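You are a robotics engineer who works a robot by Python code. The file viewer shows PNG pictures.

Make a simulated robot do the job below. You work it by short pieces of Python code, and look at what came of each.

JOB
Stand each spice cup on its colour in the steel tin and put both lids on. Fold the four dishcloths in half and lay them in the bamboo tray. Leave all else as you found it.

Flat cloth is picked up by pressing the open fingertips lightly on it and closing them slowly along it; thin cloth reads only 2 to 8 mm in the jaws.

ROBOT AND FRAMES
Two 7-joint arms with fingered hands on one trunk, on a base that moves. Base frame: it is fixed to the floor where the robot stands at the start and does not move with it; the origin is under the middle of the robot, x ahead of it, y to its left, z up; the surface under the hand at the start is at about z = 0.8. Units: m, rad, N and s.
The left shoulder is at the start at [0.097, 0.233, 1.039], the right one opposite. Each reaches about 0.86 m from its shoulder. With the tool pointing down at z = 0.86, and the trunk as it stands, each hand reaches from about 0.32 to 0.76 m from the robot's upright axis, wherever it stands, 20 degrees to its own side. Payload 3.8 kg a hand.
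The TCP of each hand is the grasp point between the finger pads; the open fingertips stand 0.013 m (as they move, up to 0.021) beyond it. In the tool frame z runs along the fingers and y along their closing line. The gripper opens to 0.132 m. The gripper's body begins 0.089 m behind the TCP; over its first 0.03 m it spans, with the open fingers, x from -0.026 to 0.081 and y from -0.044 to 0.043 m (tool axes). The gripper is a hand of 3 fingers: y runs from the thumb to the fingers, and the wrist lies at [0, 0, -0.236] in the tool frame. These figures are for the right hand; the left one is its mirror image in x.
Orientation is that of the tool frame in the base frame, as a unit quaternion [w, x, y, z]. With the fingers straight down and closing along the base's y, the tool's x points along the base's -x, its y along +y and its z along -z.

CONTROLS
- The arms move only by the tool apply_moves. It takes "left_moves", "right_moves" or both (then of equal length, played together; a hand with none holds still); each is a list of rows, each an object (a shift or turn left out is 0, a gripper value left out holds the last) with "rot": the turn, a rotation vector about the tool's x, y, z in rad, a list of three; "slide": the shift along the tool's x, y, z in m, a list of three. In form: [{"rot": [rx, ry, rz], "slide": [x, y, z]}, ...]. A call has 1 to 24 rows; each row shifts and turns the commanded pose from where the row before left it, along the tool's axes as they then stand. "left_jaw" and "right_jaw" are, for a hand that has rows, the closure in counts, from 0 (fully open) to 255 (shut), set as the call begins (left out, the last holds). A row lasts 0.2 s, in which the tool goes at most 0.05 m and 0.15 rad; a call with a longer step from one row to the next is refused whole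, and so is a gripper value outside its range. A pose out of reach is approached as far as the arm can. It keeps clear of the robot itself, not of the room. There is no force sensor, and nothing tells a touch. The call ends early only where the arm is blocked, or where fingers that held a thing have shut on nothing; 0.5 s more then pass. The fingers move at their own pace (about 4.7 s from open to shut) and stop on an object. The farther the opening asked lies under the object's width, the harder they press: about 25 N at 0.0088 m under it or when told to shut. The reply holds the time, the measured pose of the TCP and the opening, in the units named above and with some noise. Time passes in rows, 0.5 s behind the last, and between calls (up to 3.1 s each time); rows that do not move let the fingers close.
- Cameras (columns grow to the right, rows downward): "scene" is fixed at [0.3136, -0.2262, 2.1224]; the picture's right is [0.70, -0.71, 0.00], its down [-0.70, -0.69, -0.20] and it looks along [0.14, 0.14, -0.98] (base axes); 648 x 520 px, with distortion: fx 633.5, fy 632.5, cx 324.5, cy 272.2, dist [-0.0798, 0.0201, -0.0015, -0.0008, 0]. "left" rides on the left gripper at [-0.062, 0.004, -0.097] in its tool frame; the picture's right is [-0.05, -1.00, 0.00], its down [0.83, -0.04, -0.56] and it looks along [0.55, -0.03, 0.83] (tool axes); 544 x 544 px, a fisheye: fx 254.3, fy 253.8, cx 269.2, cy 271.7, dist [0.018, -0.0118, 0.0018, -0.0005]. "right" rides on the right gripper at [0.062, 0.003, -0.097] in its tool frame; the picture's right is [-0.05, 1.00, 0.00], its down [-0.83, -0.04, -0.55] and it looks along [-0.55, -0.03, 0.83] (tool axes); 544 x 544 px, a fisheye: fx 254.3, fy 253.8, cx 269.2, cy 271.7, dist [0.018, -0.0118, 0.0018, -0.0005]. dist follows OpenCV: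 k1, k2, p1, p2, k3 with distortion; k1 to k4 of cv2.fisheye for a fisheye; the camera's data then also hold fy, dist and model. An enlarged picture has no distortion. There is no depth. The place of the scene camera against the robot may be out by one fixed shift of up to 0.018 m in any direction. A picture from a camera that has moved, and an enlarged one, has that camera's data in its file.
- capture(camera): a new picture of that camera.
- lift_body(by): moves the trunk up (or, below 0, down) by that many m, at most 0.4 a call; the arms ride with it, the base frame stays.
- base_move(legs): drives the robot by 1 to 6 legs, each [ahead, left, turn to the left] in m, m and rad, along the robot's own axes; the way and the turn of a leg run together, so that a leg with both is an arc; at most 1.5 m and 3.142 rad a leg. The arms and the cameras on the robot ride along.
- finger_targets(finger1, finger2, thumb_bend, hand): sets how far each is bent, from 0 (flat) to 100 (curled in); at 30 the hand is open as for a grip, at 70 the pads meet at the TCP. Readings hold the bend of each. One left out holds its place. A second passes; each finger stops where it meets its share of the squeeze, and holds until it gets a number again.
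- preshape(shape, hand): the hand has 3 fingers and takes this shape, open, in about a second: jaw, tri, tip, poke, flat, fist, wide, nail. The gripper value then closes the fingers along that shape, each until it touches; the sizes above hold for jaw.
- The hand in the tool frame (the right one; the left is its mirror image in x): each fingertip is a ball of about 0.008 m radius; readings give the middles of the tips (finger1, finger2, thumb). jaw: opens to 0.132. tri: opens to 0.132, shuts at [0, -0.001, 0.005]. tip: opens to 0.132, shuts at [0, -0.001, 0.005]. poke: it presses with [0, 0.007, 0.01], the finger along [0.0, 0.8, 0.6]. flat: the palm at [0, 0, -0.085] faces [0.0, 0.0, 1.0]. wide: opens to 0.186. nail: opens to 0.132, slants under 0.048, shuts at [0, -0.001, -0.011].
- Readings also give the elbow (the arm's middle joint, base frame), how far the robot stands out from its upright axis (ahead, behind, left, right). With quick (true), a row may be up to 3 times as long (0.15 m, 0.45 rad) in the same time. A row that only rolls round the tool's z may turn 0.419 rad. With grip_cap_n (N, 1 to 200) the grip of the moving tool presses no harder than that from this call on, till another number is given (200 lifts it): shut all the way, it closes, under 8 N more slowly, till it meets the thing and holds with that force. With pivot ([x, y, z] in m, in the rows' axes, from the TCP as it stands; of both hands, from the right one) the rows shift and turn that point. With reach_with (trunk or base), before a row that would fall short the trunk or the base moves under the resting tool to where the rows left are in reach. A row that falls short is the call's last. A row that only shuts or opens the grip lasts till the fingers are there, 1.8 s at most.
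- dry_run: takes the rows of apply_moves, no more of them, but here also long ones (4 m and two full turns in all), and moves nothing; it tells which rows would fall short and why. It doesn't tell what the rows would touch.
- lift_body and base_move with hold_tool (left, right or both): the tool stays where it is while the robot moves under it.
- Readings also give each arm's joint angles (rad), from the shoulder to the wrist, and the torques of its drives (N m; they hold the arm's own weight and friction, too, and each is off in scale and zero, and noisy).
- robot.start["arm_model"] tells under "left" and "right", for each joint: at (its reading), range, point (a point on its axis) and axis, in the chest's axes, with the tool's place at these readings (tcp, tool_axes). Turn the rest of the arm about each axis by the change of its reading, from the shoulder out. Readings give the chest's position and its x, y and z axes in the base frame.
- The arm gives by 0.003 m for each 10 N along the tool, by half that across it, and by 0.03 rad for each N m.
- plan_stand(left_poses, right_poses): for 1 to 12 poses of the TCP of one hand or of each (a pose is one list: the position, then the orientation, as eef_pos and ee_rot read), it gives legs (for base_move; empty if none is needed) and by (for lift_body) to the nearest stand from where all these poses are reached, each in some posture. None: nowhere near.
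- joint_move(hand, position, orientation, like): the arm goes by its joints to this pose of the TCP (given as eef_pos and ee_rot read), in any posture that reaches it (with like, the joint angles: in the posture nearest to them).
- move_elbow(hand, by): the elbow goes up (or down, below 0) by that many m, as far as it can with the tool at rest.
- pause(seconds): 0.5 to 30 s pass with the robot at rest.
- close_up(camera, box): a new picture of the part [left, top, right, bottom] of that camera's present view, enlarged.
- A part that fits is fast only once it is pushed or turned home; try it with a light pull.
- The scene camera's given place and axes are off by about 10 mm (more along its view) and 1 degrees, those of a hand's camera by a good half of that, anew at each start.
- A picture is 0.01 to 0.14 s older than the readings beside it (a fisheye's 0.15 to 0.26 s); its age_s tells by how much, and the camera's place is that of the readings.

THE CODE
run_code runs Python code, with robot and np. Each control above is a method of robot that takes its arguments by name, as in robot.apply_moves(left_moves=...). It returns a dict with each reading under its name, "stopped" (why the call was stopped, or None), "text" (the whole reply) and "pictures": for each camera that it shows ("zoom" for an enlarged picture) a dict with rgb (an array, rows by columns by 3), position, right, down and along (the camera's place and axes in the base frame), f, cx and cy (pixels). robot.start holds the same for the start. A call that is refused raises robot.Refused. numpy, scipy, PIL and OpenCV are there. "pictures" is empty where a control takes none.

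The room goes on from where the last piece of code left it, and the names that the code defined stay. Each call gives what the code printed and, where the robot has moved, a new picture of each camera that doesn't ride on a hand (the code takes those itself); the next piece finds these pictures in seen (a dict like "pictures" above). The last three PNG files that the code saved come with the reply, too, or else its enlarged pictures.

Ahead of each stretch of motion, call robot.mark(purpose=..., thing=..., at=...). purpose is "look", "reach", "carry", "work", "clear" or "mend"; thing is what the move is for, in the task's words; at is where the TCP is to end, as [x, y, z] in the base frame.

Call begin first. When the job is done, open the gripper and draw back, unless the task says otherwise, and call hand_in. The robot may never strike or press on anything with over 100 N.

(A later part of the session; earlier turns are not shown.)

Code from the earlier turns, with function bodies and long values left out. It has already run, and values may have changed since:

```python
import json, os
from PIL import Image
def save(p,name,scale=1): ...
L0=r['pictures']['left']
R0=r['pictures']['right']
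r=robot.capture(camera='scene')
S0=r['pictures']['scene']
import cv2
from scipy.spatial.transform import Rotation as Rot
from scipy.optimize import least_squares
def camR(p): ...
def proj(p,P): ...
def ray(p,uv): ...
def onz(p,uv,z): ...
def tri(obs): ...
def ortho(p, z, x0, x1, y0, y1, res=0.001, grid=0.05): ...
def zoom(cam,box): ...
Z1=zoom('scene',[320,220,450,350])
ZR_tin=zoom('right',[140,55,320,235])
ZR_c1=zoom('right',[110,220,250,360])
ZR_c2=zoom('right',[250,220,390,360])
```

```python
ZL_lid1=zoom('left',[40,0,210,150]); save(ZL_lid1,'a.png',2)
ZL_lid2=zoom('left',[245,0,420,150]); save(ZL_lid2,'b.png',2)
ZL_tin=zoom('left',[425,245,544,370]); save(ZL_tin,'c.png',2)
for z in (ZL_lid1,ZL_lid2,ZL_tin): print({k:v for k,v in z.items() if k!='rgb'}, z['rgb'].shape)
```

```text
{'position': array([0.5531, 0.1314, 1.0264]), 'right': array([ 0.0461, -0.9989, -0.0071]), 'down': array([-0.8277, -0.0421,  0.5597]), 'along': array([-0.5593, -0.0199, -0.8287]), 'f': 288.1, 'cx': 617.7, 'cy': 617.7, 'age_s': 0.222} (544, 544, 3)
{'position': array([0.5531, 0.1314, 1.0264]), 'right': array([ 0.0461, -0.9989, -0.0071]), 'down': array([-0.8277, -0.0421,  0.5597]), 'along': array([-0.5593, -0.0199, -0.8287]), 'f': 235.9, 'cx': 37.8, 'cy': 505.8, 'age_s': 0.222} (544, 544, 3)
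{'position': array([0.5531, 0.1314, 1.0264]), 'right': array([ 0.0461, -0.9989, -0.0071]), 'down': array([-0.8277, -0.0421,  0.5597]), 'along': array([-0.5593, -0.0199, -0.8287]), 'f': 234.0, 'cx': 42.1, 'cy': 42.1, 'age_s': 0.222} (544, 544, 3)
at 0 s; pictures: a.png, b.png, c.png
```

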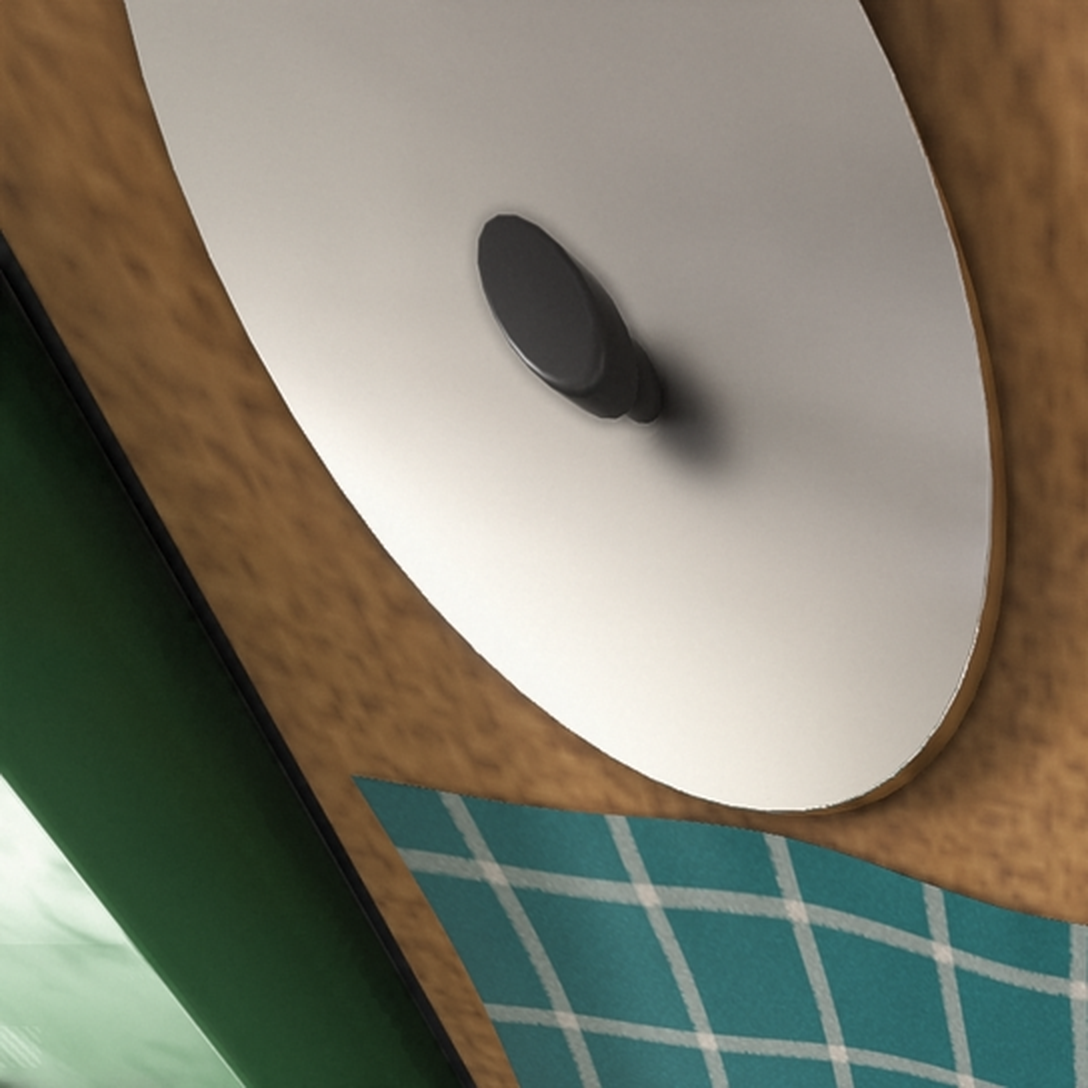

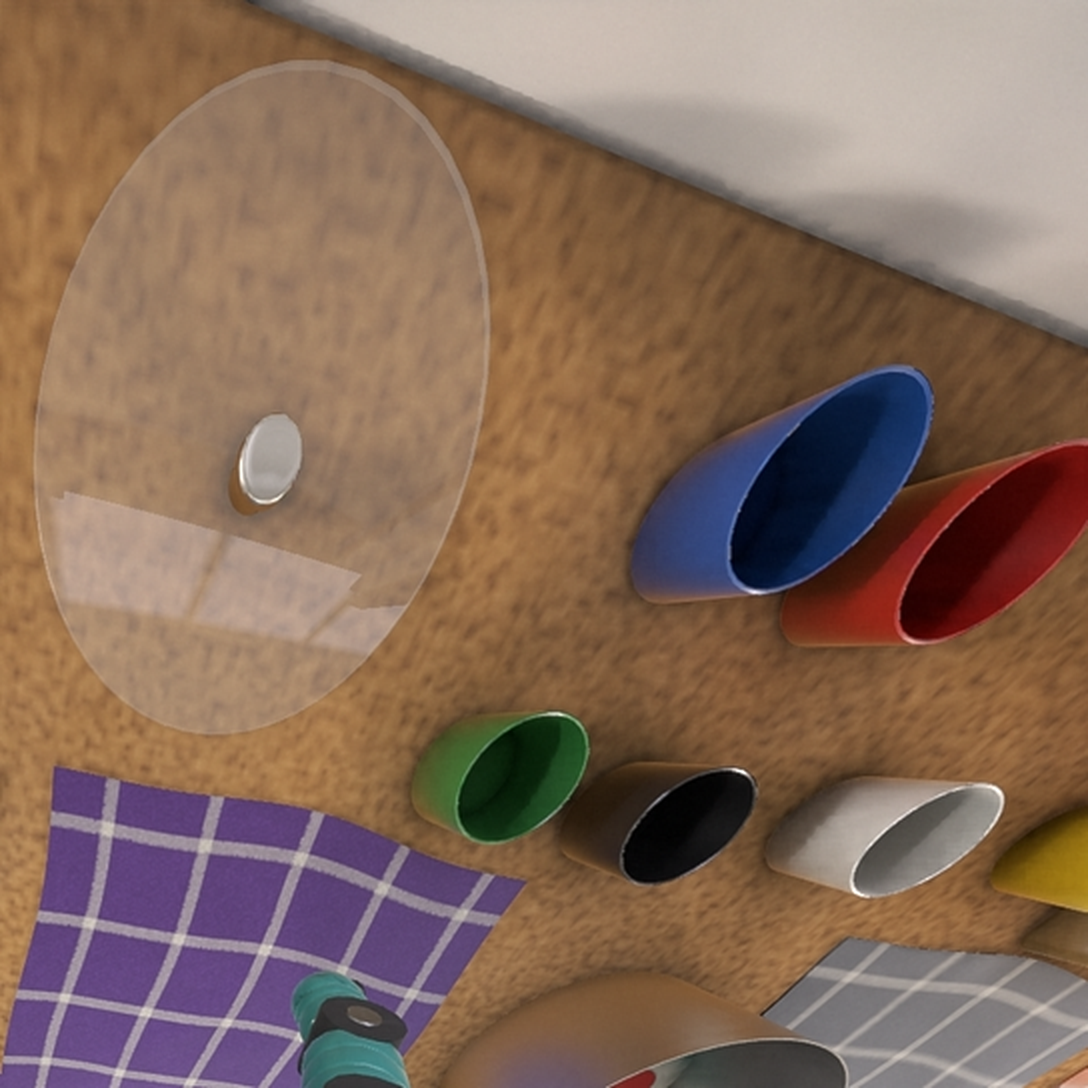

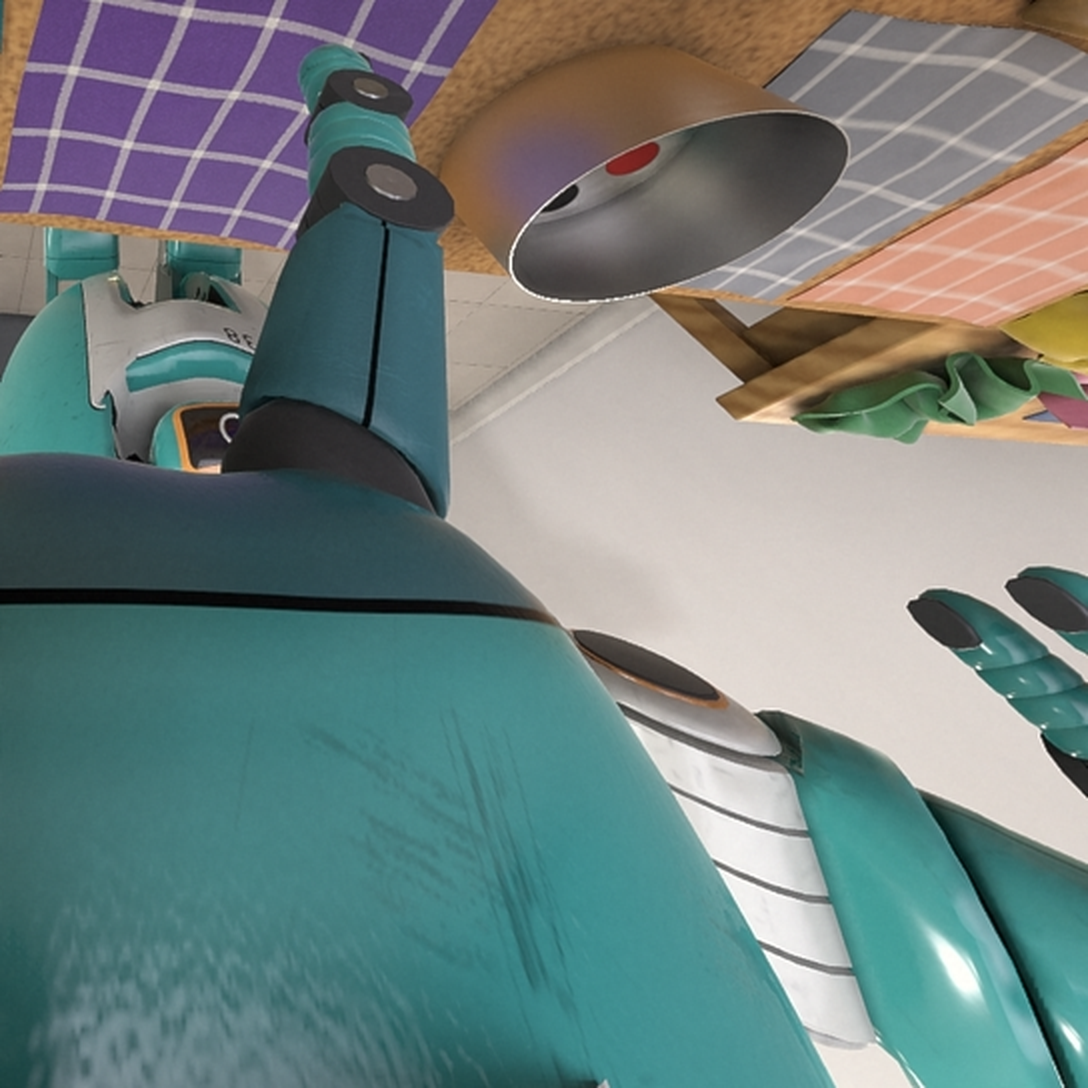

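```python
def u2(u,v,s=2): return np.array([(u+0.5)/s-0.5,(v+0.5)/s-0.5])
# manual checks
print('purple far right',tri([(ZR_c2,u2(494,124)),(ZL_lid2,u2(526,882))]))
print('grey far left',tri([(ZR_c1,u2(571,112)),(ZL_lid2,u2(848,938))]))
print('purple near left',tri([(R0,u2(997,224)),(L0,u2(444,678))]))
print('teal far right',tri([(R0,u2(930,505)),(L0,u2(461,300))]))
def gray(im): return cv2.cvtColor(im,cv2.COLOR_RGB2GRAY).astype(np.float32)
def match(pa,pb,z,pts,half=0.02,search=0.02,res=0.0007,thr=0.75,off=(0,0)):
    out=[]
    for (x,y) in pts:
        A=gray(ortho(pa,z,x-half,x+half,y-half,y+half,res,0))
        H=half+search
        xb,yb=x+off[0],y+off[1]
        B=gray(ortho(pb,z,xb-H,xb+H,yb-H,yb+H,res,0))
        if A.min()==0 or A.std()<3: continue
        A=A-cv2.GaussianBlur(A,(0,0),12); B=B-cv2.GaussianBlur(B,(0,0),12)
        M=cv2.matchTemplate(B,A,cv2.TM_CCOEFF_NORMED); _,mx,_,(c,r)=cv2.minMaxLoc(M)
        if mx<thr or c<1 or r<1 or c>=M.shape[1]-1 or r>=M.shape[0]-1: continue
        dc=0.5*(M[r,c-1]-M[r,c+1])/(M[r,c-1]-2*M[r,c]+M[r,c+1]); dr=0.5*(M[r-1,c]-M[r+1,c])/(M[r-1,c]-2*M[r,c]+M[r+1,c])
        X=xb+H-(r+dr)*res-half; Y=yb+H-(c+dc)*res-half
        out.append((proj(pa,[x,y,z])[0],proj(pb,[X,Y,z])[0],(x,y),(X-x,Y-y),mx))
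    return out
pts=[(x,y) for x in np.arange(0.26,0.56,0.035) for y in np.arange(-0.56,0.42,0.035)]
mRL=match(R0,L0,0.8,pts,half=0.028,search=0.02,thr=0.8)
for m in mRL: print(np.round(m[2],3),np.round(m[3],4),round(m[4],2), np.round(tri([(R0,m[0]),(L0,m[1])])[0],4))
```

```text
purple far right (array([ 0.48757674, -0.10802792,  0.78472977]), [0.006221604873418706, 0.006221604873418659])
grey far left (array([ 0.46481271, -0.32337833,  0.77835968]), [0.011087894598917531, 0.011087894598917599])
purple near left (array([0.26685799, 0.19117139, 0.78737181]), [0.0036183597714857098, 0.0036183597714856915])
teal far right (array([0.52476239, 0.16672632, 0.79772578]), [0.0013412368449619572, 0.0013412368449618641])
[0.26  0.035] [0.0193 0.0131] 0.83 [0.258  0.0433 0.7845]
[0.295 0.   ] [0.0192 0.0181] 0.94 [0.2935 0.0093 0.7815]
[0.295 0.035] [0.0187 0.0134] 0.98 [0.2946 0.0436 0.7842]
[0.295 0.105] [0.0176 0.009 ] 0.96 [0.295  0.1143 0.7862]
[0.295 0.14 ] [0.0171 0.0054] 0.95 [0.2955 0.1481 0.788 ]
[0.295 0.175] [0.017  0.0044] 0.86 [0.2954 0.1842 0.788 ]
[0.33 0.  ] [0.0157 0.0184] 0.92 [0.3297 0.0097 0.7825]
[0.33  0.035] [0.015  0.0136] 0.97 [0.3305 0.0438 0.7854]
[0.33 0.07] [0.0143 0.0098] 0.83 [0.331  0.0779 0.7876]
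[0.33  0.105] [0.0143 0.0087] 0.9 [0.331  0.1138 0.7877]
[0.33 0.14] [0.0142 0.0058] 0.88 [0.3313 0.148  0.7889]
[0.33  0.175] [0.0142 0.0042] 0.82 [0.3313 0.1833 0.7893]
[0.33 0.21] [0.0145 0.0015] 0.82 [0.3315 0.2177 0.7899]
[0.33  0.245] [ 0.0149 -0.0009] 0.89 [0.3316 0.2524 0.7902]
[0.365 0.035] [0.0118 0.0138] 0.85 [0.3663 0.0439 0.7864]
[0.365 0.07 ] [0.0123 0.0094] 0.84 [0.367  0.0775 0.7885]
[0.365 0.105] [0.0133 0.0079] 0.82 [0.3673 0.1132 0.7884]
[0.365 0.14 ] [0.0136 0.0053] 0.9 [0.3675 0.1477 0.7892]
[0.365 0.175] [0.0133 0.003 ] 0.82 [0.3675 0.1822 0.7901]
[0.365 0.21 ] [0.0136 0.0012] 0.91 [0.3676 0.2174 0.7902]
[0.365 0.245] [ 0.0133 -0.0013] 0.95 [0.3675 0.2515 0.7909]
[0.4   0.035] [0.0109 0.0136] 0.92 [0.4026 0.0438 0.7867]
[0.4  0.07] [0.0109 0.0101] 0.96 [0.4029 0.078  0.7885]
[0.4   0.105] [0.0108 0.007 ] 0.86 [0.403  0.1122 0.79  ]
[0.4  0.14] [0.0105 0.0057] 0.9 [0.4029 0.1475 0.7905]
[0.4   0.175] [0.0107 0.0027] 0.85 [0.403  0.1812 0.7916]
[0.4  0.21] [0.011  0.0014] 0.96 [0.403  0.2167 0.7915]
[0.4   0.245] [ 0.0107 -0.0009] 0.96 [0.4028 0.2508 0.7922]
[0.435 0.   ] [0.0073 0.0147] 0.94 [0.4376 0.0077 0.7878]
[0.435 0.035] [0.0076 0.0138] 0.84 [0.4378 0.0438 0.788 ]
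[0.435 0.07 ] [0.0077 0.0106] 0.95 [0.438  0.0782 0.7896]
[0.435 0.105] [0.0076 0.0068] 0.94 [0.438  0.1115 0.7918]
[0.435 0.14 ] [0.0078 0.0059] 0.86 [0.438  0.147  0.7919]
[0.435 0.175] [0.0082 0.0025] 0.82 [0.4381 0.1803 0.7932]
[0.435 0.21 ] [0.0089 0.0012] 0.87 [0.4383 0.2156 0.7928]
[0.435 0.245] [ 0.0097 -0.001 ] 0.89 [0.4385 0.2504 0.7927]
[ 0.47  -0.035] [0.0042 0.0194] 0.94 [ 0.4725 -0.0269  0.7862]
[0.47  0.175] [0.0073 0.0018] 0.82 [0.4736 0.1794 0.7941]
[0.47 0.21] [0.0078 0.0007] 0.9 [0.4738 0.2148 0.7937]
[0.47  0.245] [ 0.0079 -0.001 ] 0.95 [0.4737 0.2494 0.7939]
[0.47 0.28] [ 0.0079 -0.0033] 0.89 [0.4735 0.2835 0.7943]
[0.47  0.315] [ 0.0082 -0.004 ] 0.88 [0.4735 0.3196 0.7936]
[0.47 0.35] [ 0.0083 -0.0054] 0.9 [0.4735 0.3552 0.7932]
[0.47  0.385] [ 0.0084 -0.007 ] 0.92 [0.4735 0.3908 0.7928]
[0.505 0.175] [0.0046 0.0015] 0.86 [0.5079 0.1782 0.7959]
[0.505 0.21 ] [0.005  0.0003] 0.89 [0.5079 0.2129 0.7961]
[0.505 0.245] [ 0.005  -0.0015] 0.92 [0.5078 0.2471 0.7965]
[0.505 0.28 ] [ 0.0053 -0.0036] 0.87 [0.5077 0.2811 0.7967]
[0.505 0.315] [ 0.0058 -0.0049] 0.86 [0.5079 0.3165 0.796 ]
[0.505 0.35 ] [ 0.0065 -0.0059] 0.86 [0.5083 0.3529 0.7949]
[0.505 0.385] [ 0.0073 -0.0071] 0.9 [0.5089 0.3899 0.7934]
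[0.54  0.385] [ 0.0066 -0.0075] 0.88 [0.5442 0.3888 0.7941]
at 0 s; pictures: none, as the robot has not moved
```

```python
pts=[(x,y) for x in np.arange(0.24,0.56,0.035) for y in np.arange(-0.7,0.42,0.035)]
mRS=match(R0,S0,0.795,pts,half=0.028,search=0.018,thr=0.8,off=(0.02,-0.028))
mLS=match(L0,S0,0.795,pts,half=0.028,search=0.018,thr=0.8,off=(0.012,-0.03))
print(len(mRS),len(mLS))
def corr(p,c):
    # c: rotvec in camera axes (3), shift in camera axes (3)
    R=camR(p); q=dict(p); R2=Rot.from_rotvec(c[:3]).as_matrix().T@R
    q['right'],q['down'],q['along']=R2; q['position']=np.asarray(p['position'])+R.T@c[3:6]; return q
def ba0(x):
    cR,cL,cS,h=x[0:6],x[6:12],x[12:18],x[18]
    r,l,s=corr(R0,cR),corr(L0,cL),corr(S0,cS); res=[]
    for (a,b,m) in ((r,l,mRL),(r,s,mRS),(l,s,mLS)):
        A=onz(a,np.array([k[0] for k in m]),h); B=onz(b,np.array([k[1] for k in m]),h)
        res.append(((A-B)[:,:2]/0.001).ravel())
    res+= [cR[:3]/0.008,cR[3:]/0.004,cL[:3]/0.008,cL[3:]/0.004,cS[:3]/0.014,cS[3:]/0.012,[(h-0.8)/0.01]]
    return np.concatenate(res)
s=least_squares(ba0,np.r_[np.zeros(18),0.8],loss='soft_l1')
print(np.round(s.x,4)); print(np.std(s.fun[:-19]))
cov=np.linalg.inv(s.jac.T@s.jac); print(np.round(np.sqrt(np.diag(cov)),4))
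CAL={'right':s.x[0:6],'left':s.x[6:12],'scene':s.x[12:18]}; H=s.x[18]
ZS1=zoom('scene',[225,70,385,230]); save(ZS1,'a.png',2)
ZS2=zoom('scene',[300,220,520,420]); save(ZS2,'b.png',2)
ZS3=zoom('scene',[440,330,648,520]); save(ZS3,'c.png',2)
```

```text
94 54
[-1.080e-02 -3.700e-03  1.700e-03  3.500e-03 -2.400e-03  9.000e-03
  3.900e-03  2.700e-02  6.000e-04  3.400e-03  5.000e-03 -8.700e-03
  4.500e-03 -2.070e-02 -8.000e-04  4.000e-04  6.000e-04  3.100e-03
  7.985e-01]
1.0089491156868
[0.0019 0.0034 0.0048 0.0044 0.0044 0.0058 0.0023 0.0039 0.0048 0.0046
 0.0061 0.0047 0.0054 0.0068 0.0057 0.0089 0.0075 0.0116 0.0064]
at 0 s; pictures: a.png, b.png, c.png
```

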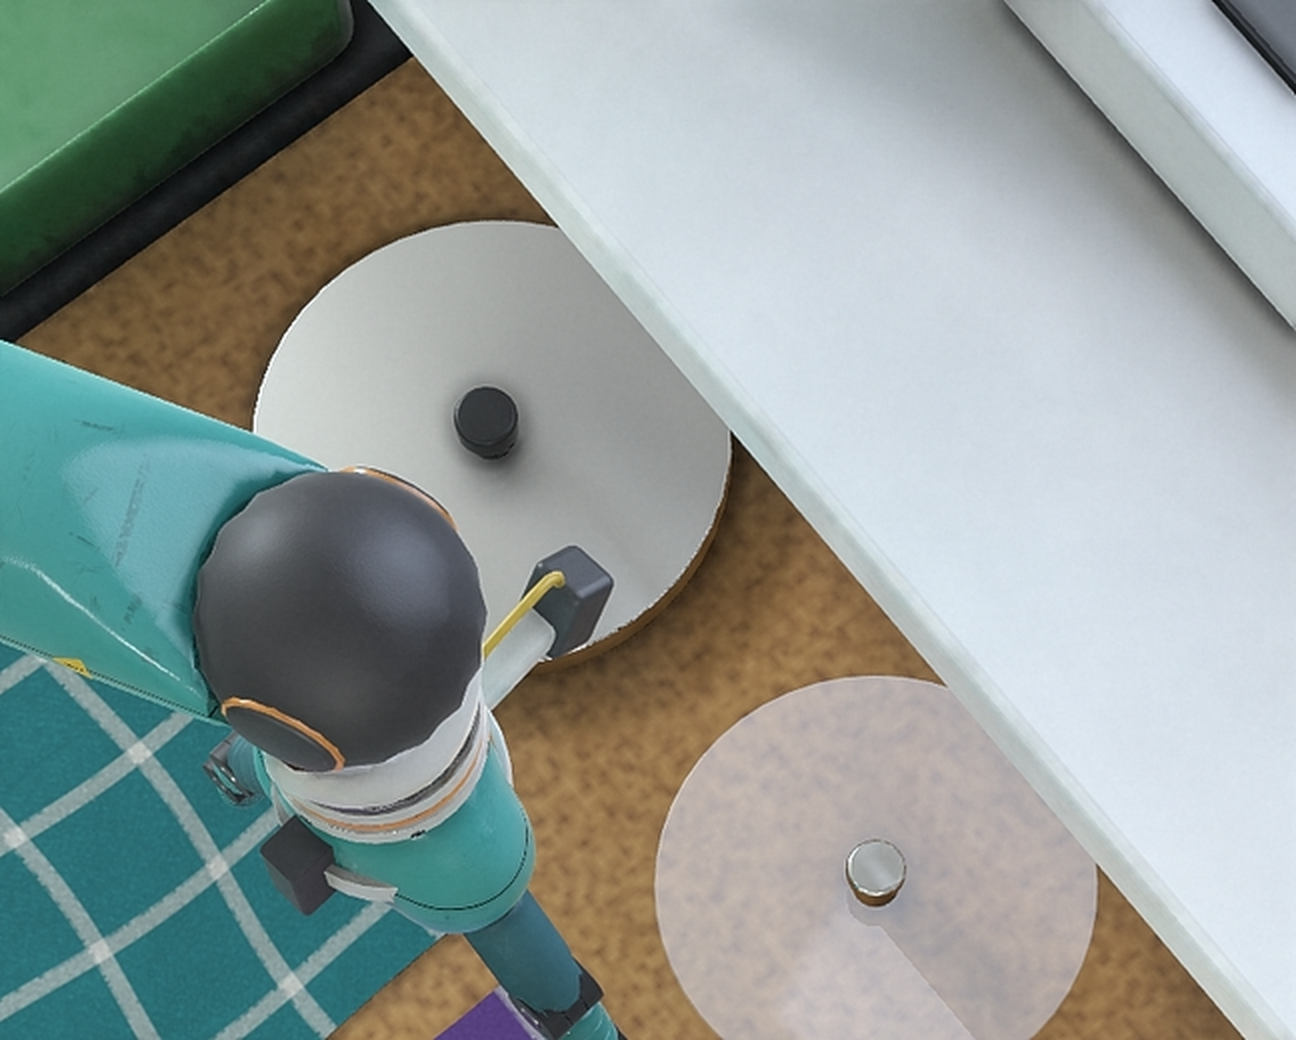

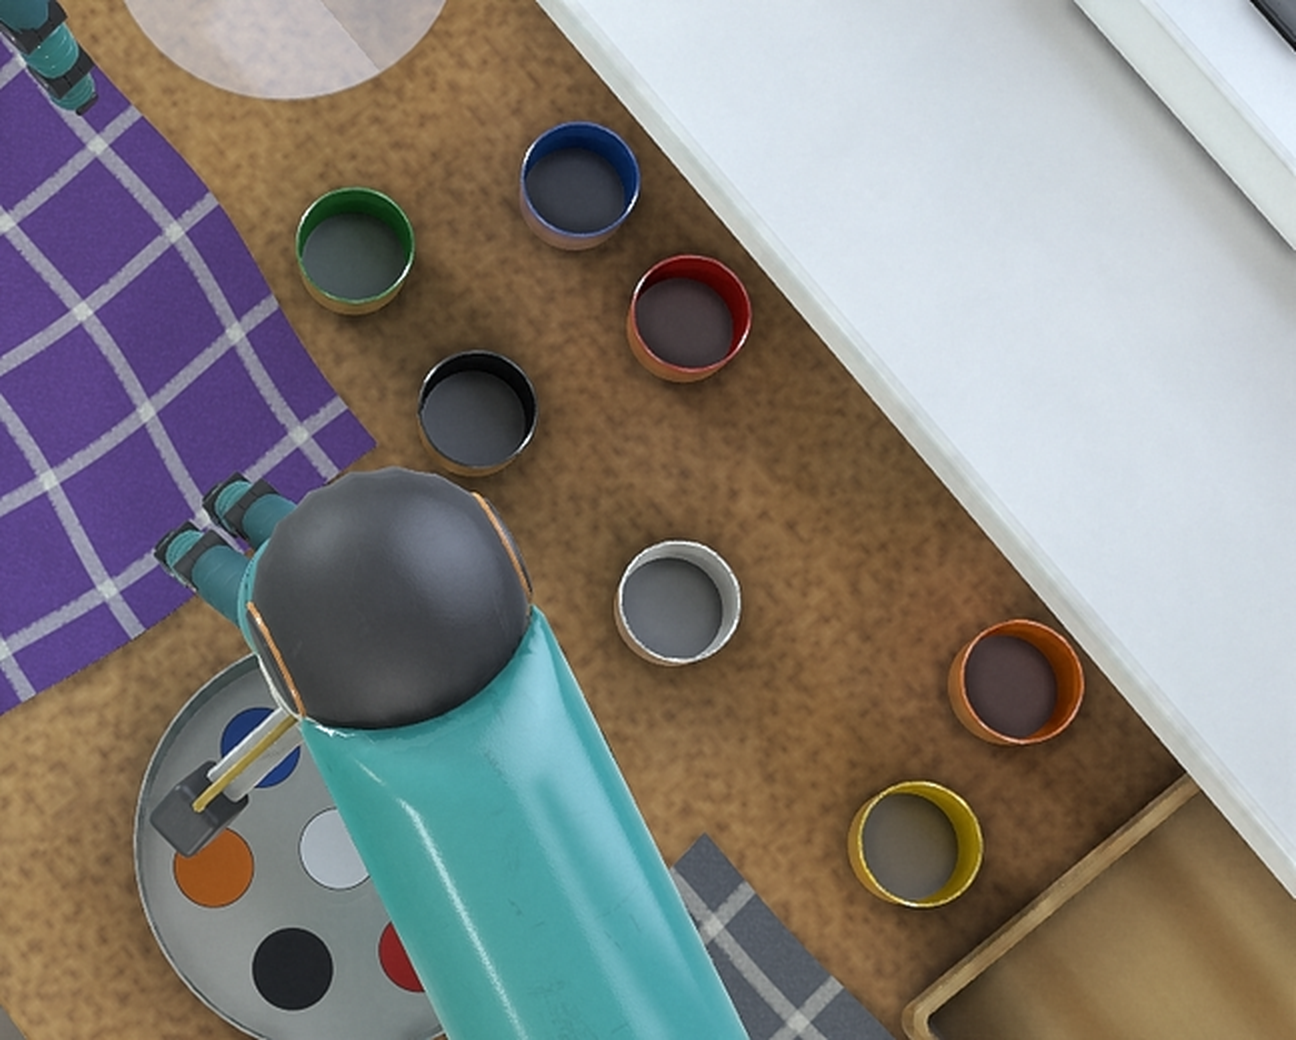

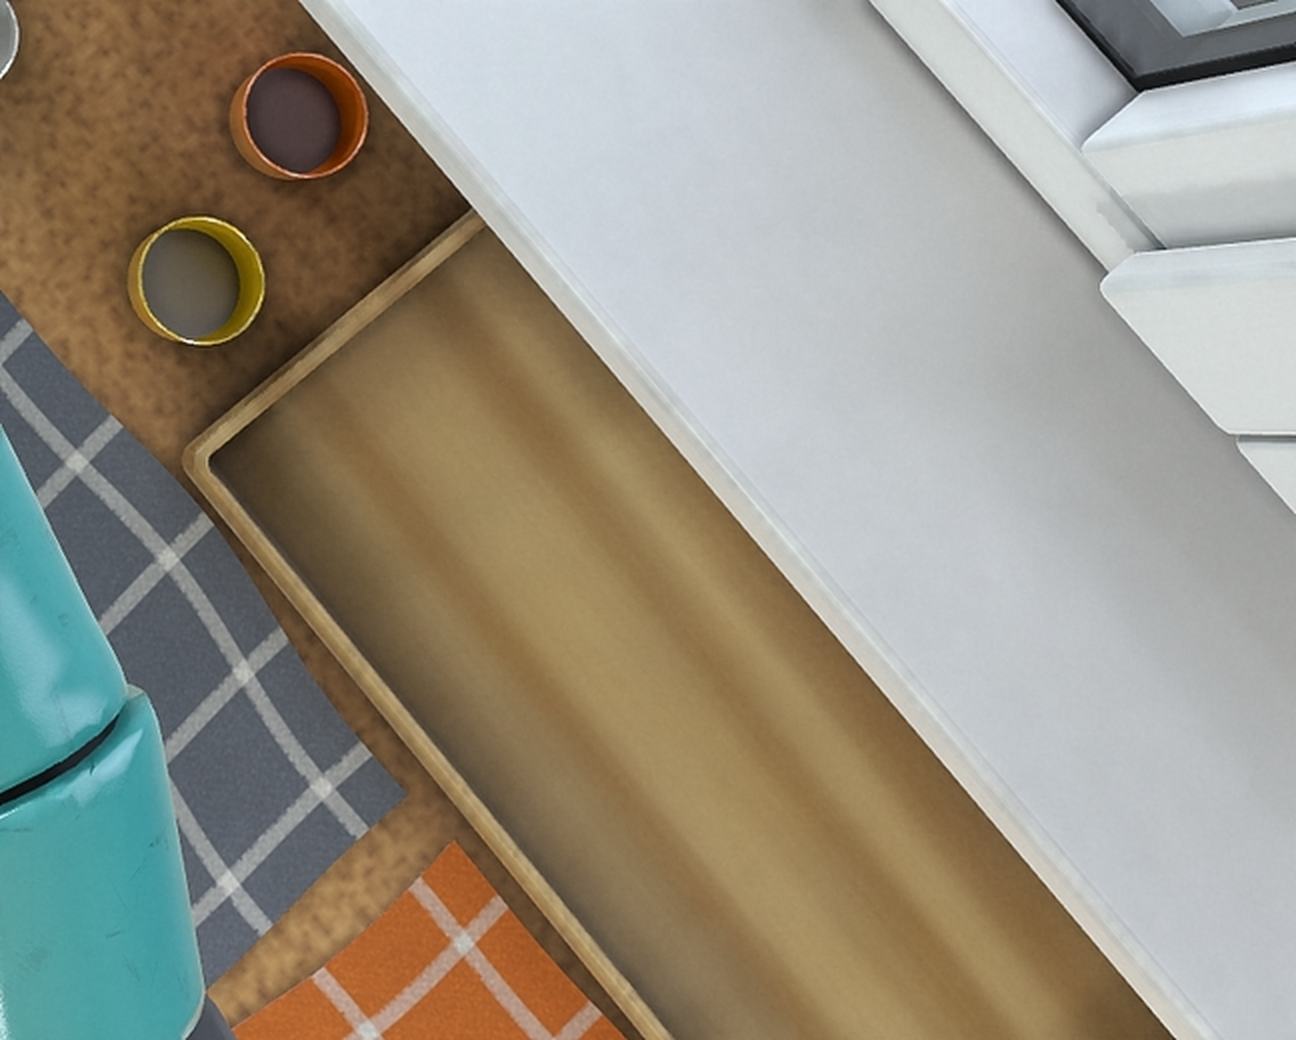

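```python
def C(p,cam): return corr(p,CAL[cam])
ZRs=zoom('right',[130,300,400,500]); save(ZRs,'a.png',2)
ZRt=zoom('right',[0,190,150,340]); save(ZRt,'b.png',2)
def fitcircle3(obs,x0,fixz=None):
    # obs: list of (cam, uv array)
    def f(x):
        z=x[2] if fixz is None else fixz
        return np.concatenate([np.hypot(*(onz(p,uv,z)[:,:2]-x[:2]).T)-x[3] for p,uv in obs]+[[1e-6*(x[2]-x0[2])]])
    s=least_squares(f,x0); return s.x,np.abs(s.fun).max()
def U(l,s=2): return (np.array(l,float)+0.5)/s-0.5
rt=C(ZR_tin,'right')
dots={'black':(542,497),'orange':(736,514),'red':(463,681),'white':(640,696),'blue':(816,710),'yellow':(561,849),'green':(722,861)}
for k,v in dots.items(): print(k,np.round(onz(rt,U([v]),H+0.002)[0],4))
floor=U([(610,330),(361,620),(660,966),(914,670),(430,415),(790,400),(440,855),(850,865)])
print(fitcircle3([(rt,floor)],[0.35,-0.22,H,0.08],H+0.002))
rim=U([(565,245),(254,600),(640,1044),(950,660),(380,310),(830,380),(370,915),(880,915)])
for z in (0.85,0.86,0.87,0.88): print(z,fitcircle3([(rt,rim)],[0.35,-0.22,z,0.08],z))
rimL=U([(510,260),(570,301),(849,150),(770,112),(600,155),(750,250)])
print(fitcircle3([(rt,rim),(C(ZL_tin,'left'),rimL)],[0.35,-0.22,0.87,0.08]))
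# white cup
wR=U([(808,385),(920,301),(1037,400),(928,490),(840,322),(1005,332),(845,462),(1005,465)])
wS=U([(617,600),(679,541),(741,602),(680,662)])
wL=U([(853,878),(870,897),(1003,805),(980,785),(900,818)])
print(fitcircle3([(C(ZR_c1,'right'),wR),(C(ZS2,'scene'),wS),(C(ZL_lid2,'left'),wL)],[0.52,-0.24,0.84,0.022]))
print(fitcircle3([(C(ZR_c1,'right'),wR),(C(ZL_lid2,'left'),wL)],[0.52,-0.24,0.84,0.022]))
print(onz(C(ZR_c1,'right'),U([(935,234)]),H))
```

```text
black [ 0.3144 -0.2367  0.8005]
orange [ 0.3205 -0.1859  0.8005]
red [ 0.355  -0.2674  0.8005]
white [ 0.3613 -0.217   0.8005]
blue [ 0.3674 -0.166   0.8005]
yellow [ 0.402  -0.2474  0.8005]
green [ 0.4082 -0.1971  0.8005]
(array([ 0.36196372, -0.21719734,  0.79854804,  0.07899375]), np.float64(0.000668693666065423))
0.85 (array([ 0.36361197, -0.21914825,  0.85      ,  0.08431676]), np.float64(0.00068765072637271))
0.86 (array([ 0.3626571 , -0.21750385,  0.86      ,  0.08112778]), np.float64(0.0006616428374415645))
0.87 (array([ 0.36170222, -0.21585944,  0.87      ,  0.07793881]), np.float64(0.0006356349451352161))
0.88 (array([ 0.36074734, -0.21421504,  0.88      ,  0.07474983]), np.float64(0.000609627050357428))
(array([ 0.3619508 , -0.21679827,  0.86226058,  0.08022194]), np.float64(0.0035524086721322456))
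(array([ 0.52385897, -0.2452859 ,  0.83208121,  0.0240424 ]), np.float64(0.001384201756121143))
(array([ 0.52380087, -0.24467853,  0.83243049,  0.02396393]), np.float64(0.0012977171102875398))
[[ 0.50305507 -0.24390787  0.79854804]]
at 0 s; pictures: a.png, b.png
```

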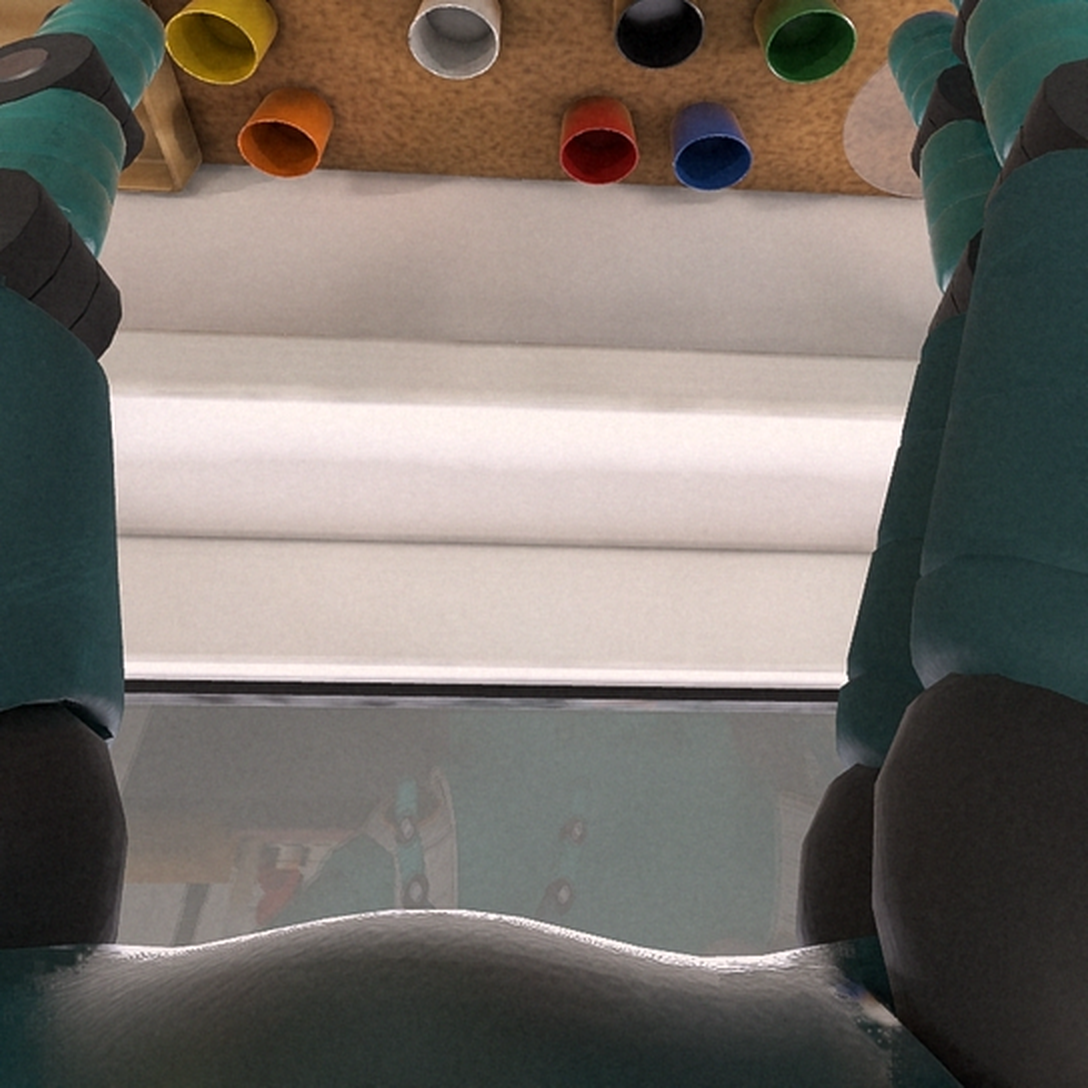

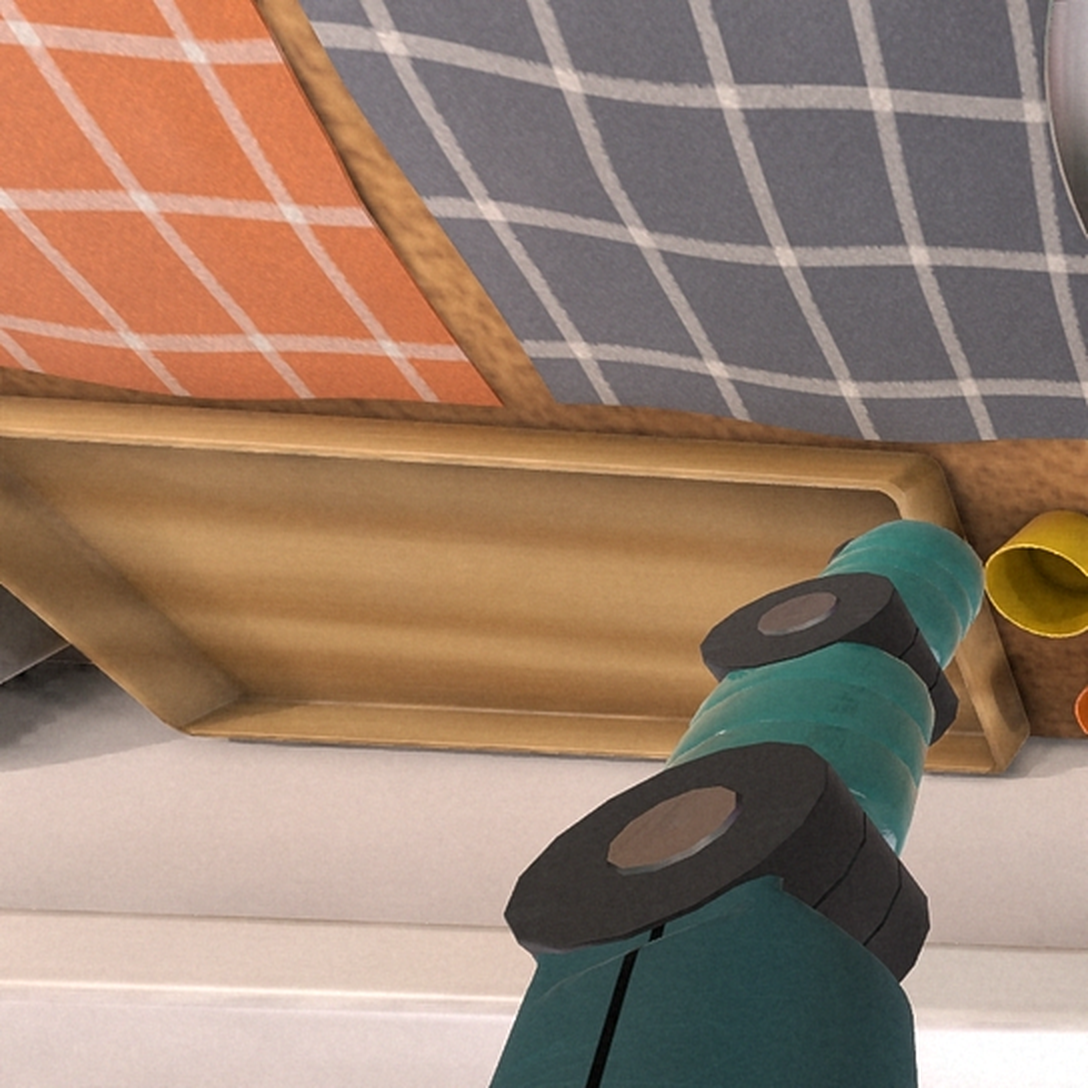

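```python
rs=C(ZRs,'right'); s2=C(ZS2,'scene'); s3=C(ZS3,'scene'); s1=C(ZS1,'scene')
def edgez(pa,uva,pb,uvb):
    for z in np.arange(0.86,1.0,0.01):
        A=onz(pa,uva,z); B=onz(pb,uvb,z)
        ka=np.polyfit(A[:,1],A[:,0],1); kb=np.polyfit(B[:,1],B[:,0],1)
        print(round(z,3),np.round(ka,4),np.round(kb,4),round(np.polyval(ka,-0.2)-np.polyval(kb,-0.2),4))
print('bottom edge'); edgez(rs,U([(120,332),(900,359)]),s2,U([(538,0),(1296,897)]))
print('top edge'); edgez(rs,U([(120,393),(890,417)]),s2,U([(556,0),(1296,875)]))
print('wall',onz(rs,U([(200,165),(850,194)]),H))
rtr=C(ZRt,'right')
print('tray corner near-left top',tri([(rtr,U([(895,490)])[0]),(s3,U([(210,460)])[0])]))
for z in (0.83,0.84):
    print(z,np.round(onz(rtr,U([(895,490),(0,435),(190,732),(1000,770),(0,580)]),z),3))
print(np.round(onz(rtr,U([(245,697),(0,455),(940,465),(1030,735)]),H+0.005),3))
print(np.round(onz(s3,U([(210,460),(485,228),(670,1040)]),0.835),3))
cupS={'green':(355,245),'blue':(581,179),'red':(691,313),'black':(479,409),'white':(679,601),'orange':(1023,681),'yellow':(921,844)}
for k,v in cupS.items(): print(k,np.round(onz(s2,U([v]),0.8325)[0],4))
```

```text
bottom edge
0.86 [0.1166 0.7943] [0.1215 0.6607] 0.1346
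0.87 [0.1166 0.7771] [0.1215 0.6581] 0.12
0.88 [0.1166 0.76  ] [0.1215 0.6556] 0.1054
0.89 [0.1166 0.7429] [0.1215 0.6531] 0.0908
0.9 [0.1166 0.7258] [0.1215 0.6505] 0.0763
0.91 [0.1166 0.7087] [0.1215 0.648 ] 0.0617
0.92 [0.1166 0.6916] [0.1215 0.6455] 0.0471
0.93 [0.1166 0.6744] [0.1215 0.6429] 0.0325
0.94 [0.1166 0.6573] [0.1215 0.6404] 0.0179
0.95 [0.1166 0.6402] [0.1215 0.6378] 0.0034
0.96 [0.1166 0.6231] [0.1215 0.6353] -0.0112
0.97 [0.1166 0.606 ] [0.1215 0.6328] -0.0258
0.98 [0.1166 0.5889] [0.1215 0.6302] -0.0404
0.99 [0.1166 0.5718] [0.1215 0.6277] -0.055
1.0 [0.1166 0.5546] [0.1215 0.6252] -0.0695
top edge
0.86 [0.1171 0.8784] [0.1218 0.6664] 0.2129
0.87 [0.1171 0.8579] [0.1218 0.6638] 0.1951
0.88 [0.1171 0.8375] [0.1218 0.6612] 0.1772
0.89 [0.1171 0.8171] [0.1218 0.6586] 0.1594
0.9 [0.1171 0.7967] [0.1218 0.6561] 0.1416
0.91 [0.1171 0.7763] [0.1218 0.6535] 0.1237
0.92 [0.1171 0.7559] [0.1218 0.6509] 0.1059
0.93 [0.1171 0.7354] [0.1218 0.6483] 0.0881
0.94 [0.1171 0.715 ] [0.1218 0.6457] 0.0702
0.95 [0.1171 0.6946] [0.1218 0.6432] 0.0524
0.96 [0.1171 0.6742] [0.1218 0.6406] 0.0345
0.97 [0.1171 0.6538] [0.1218 0.638 ] 0.0167
0.98 [0.1171 0.6334] [0.1218 0.6354] -0.0011
0.99 [0.1171 0.6129] [0.1218 0.6328] -0.019
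1.0 [0.1171 0.5925] [0.1218 0.6303] -0.0368
wall [[ 0.63843876 -0.44308169  0.79854804]
 [ 0.69111186  0.01120074  0.79854804]]
tray corner near-left top (array([ 0.47560526, -0.42669036,  0.81958158]), [0.0003882226646506016, 0.0003882226646505776])
0.83 [[ 0.471 -0.418  0.83 ]
 [ 0.431 -0.747  0.83 ]
 [ 0.583 -0.823  0.83 ]
 [ 0.63  -0.439  0.83 ]
 [ 0.494 -0.819  0.83 ]]
0.84 [[ 0.466 -0.41   0.84 ]
 [ 0.428 -0.727  0.84 ]
 [ 0.574 -0.801  0.84 ]
 [ 0.619 -0.429  0.84 ]
 [ 0.488 -0.796  0.84 ]]
[[ 0.583 -0.831  0.804]
 [ 0.448 -0.81   0.804]
 [ 0.473 -0.416  0.804]
 [ 0.631 -0.436  0.804]]
[[ 0.473 -0.424  0.835]
 [ 0.611 -0.44   0.835]
 [ 0.439 -0.68   0.835]]
green [ 0.5367 -0.0546  0.8325]
blue [ 0.6208 -0.1007  0.8325]
red [ 0.6117 -0.1703  0.8325]
black [ 0.5235 -0.1369  0.8325]
white [ 0.5237 -0.2462  0.8325]
orange [ 0.5956 -0.3633  0.8325]
yellow [ 0.5208 -0.3775  0.8325]
at 0 s; pictures: none, as the robot has not moved
```

```python
def q2R(q): return Rot.from_quat([q[1],q[2],q[3],q[0]]).as_matrix()
def R2q(R):
    q=Rot.from_matrix(R).as_quat(); return [float(q[3]),float(q[0]),float(q[1]),float(q[2])]
def pose(r,h): return np.array(r[h+'_eef_pos'],float),q2R(r[h+'_ee_rot'])
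def intool(p,P,R):
    q=dict(p); q['position']=R.T@(np.array(p['position'])-P)
    for k in ('right','down','along'): q[k]=R.T@np.array(p[k])
    return q
def onx(p,uv,x):
    d=ray(p,uv); t=(x-p['position'][0])/d[:,0]; return p['position']+d*t[:,None]
P,R=pose(robot.start,'right'); rT=intool(R0,P,R)
P,R=pose(robot.start,'left'); lT=intool(L0,P,R)
for nm,cam in (('raw',rT),('cal',C(rT,'right'))):
    print(nm); print(np.round(onx(cam,U([(133,667),(182,556)]),0.011),4)); print(np.round(onx(cam,U([(928,590),(875,483)]),0.023),4))
    print(proj(cam,robot.start['right_fingertips'])*2)
for nm,cam in (('raw',lT),('cal',C(lT,'left'))):
    print(nm); print(np.round(onx(cam,U([(828,635),(818,546)]),-0.011),4)); print(np.round(onx(cam,U([(165,570),(203,485)]),-0.023),4))
    print(proj(cam,robot.start['left_fingertips'])*2)
def sideview(cam,x,y0=-0.1,y1=0.1,z0=-0.11,z1=0.04,res=0.0002):
    ys=np.arange(y0,y1,res); zs=np.arange(z0,z1,res); Zz,Yy=np.meshgrid(zs,ys,indexing='ij')
    uv=proj(cam,np.stack([np.full(Zz.size,x),Yy.ravel(),Zz.ravel()],1)).astype(np.float32)
    im=cv2.remap(np.ascontiguousarray(cam['rgb']),uv[:,0].reshape(Zz.shape),uv[:,1].reshape(Zz.shape),cv2.INTER_CUBIC); ov=im.copy()
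    for g in np.arange(-0.2,0.2,0.01):
        c=int(round((g-y0)/res)); cv2.line(ov,(c,0),(c,im.shape[0]),(0,255,255),1); r_=int(round((g-z0)/res)); cv2.line(ov,(0,r_),(im.shape[1],r_),(0,255,255),1)
    im=cv2.addWeighted(ov,0.3,im,0.7,0)
    for g in np.arange(-0.2,0.2,0.01):
        cv2.putText(im,'%d'%round(g*1000),(int((g-y0)/res)+2,12),0,0.4,(255,255,0),1); cv2.putText(im,'%d'%round(g*1000),(2,int((g-z0)/res)-2),0,0.4,(255,255,0),1)
    return im
save(sideview(C(rT,'right'),0.0),'a.png'); save(sideview(C(rT,'right'),0.012),'b.png')
ZLh=zoom('left',[440,330,544,440]); save(ZLh,'c.png',2)
```

```text
raw
[[ 0.011  -0.0697 -0.0531]
 [ 0.011  -0.0802 -0.0188]]
[[ 0.023   0.0542 -0.0544]
 [ 0.023   0.0644 -0.0231]]
[[836.79317483 468.43413853]
 [816.19040573 552.65030309]
 [254.17099184 539.83778932]]
cal
[[ 0.011  -0.0618 -0.0479]
 [ 0.011  -0.0712 -0.0164]]
[[ 0.023   0.0525 -0.05  ]
 [ 0.023   0.0611 -0.0222]]
[[847.40015113 467.48133028]
 [824.17567632 557.52318514]
 [227.03633415 544.94298449]]
raw
[[-0.011  -0.0466 -0.0443]
 [-0.011  -0.0579 -0.0171]]
[[-0.023   0.0557 -0.0499]
 [-0.023   0.065  -0.024 ]]
[[243.36588811 469.59015604]
 [265.69057096 547.20332513]
 [826.42107847 536.31257595]]
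cal
[[-0.011  -0.0538 -0.0532]
 [-0.011  -0.0666 -0.0248]]
[[-0.023   0.0512 -0.0581]
 [-0.023   0.0599 -0.0317]]
[[237.39199255 457.46160415]
 [256.97005346 531.54260881]
 [786.47008491 520.55285367]]
at 0 s; pictures: a.png, b.png, c.png
```

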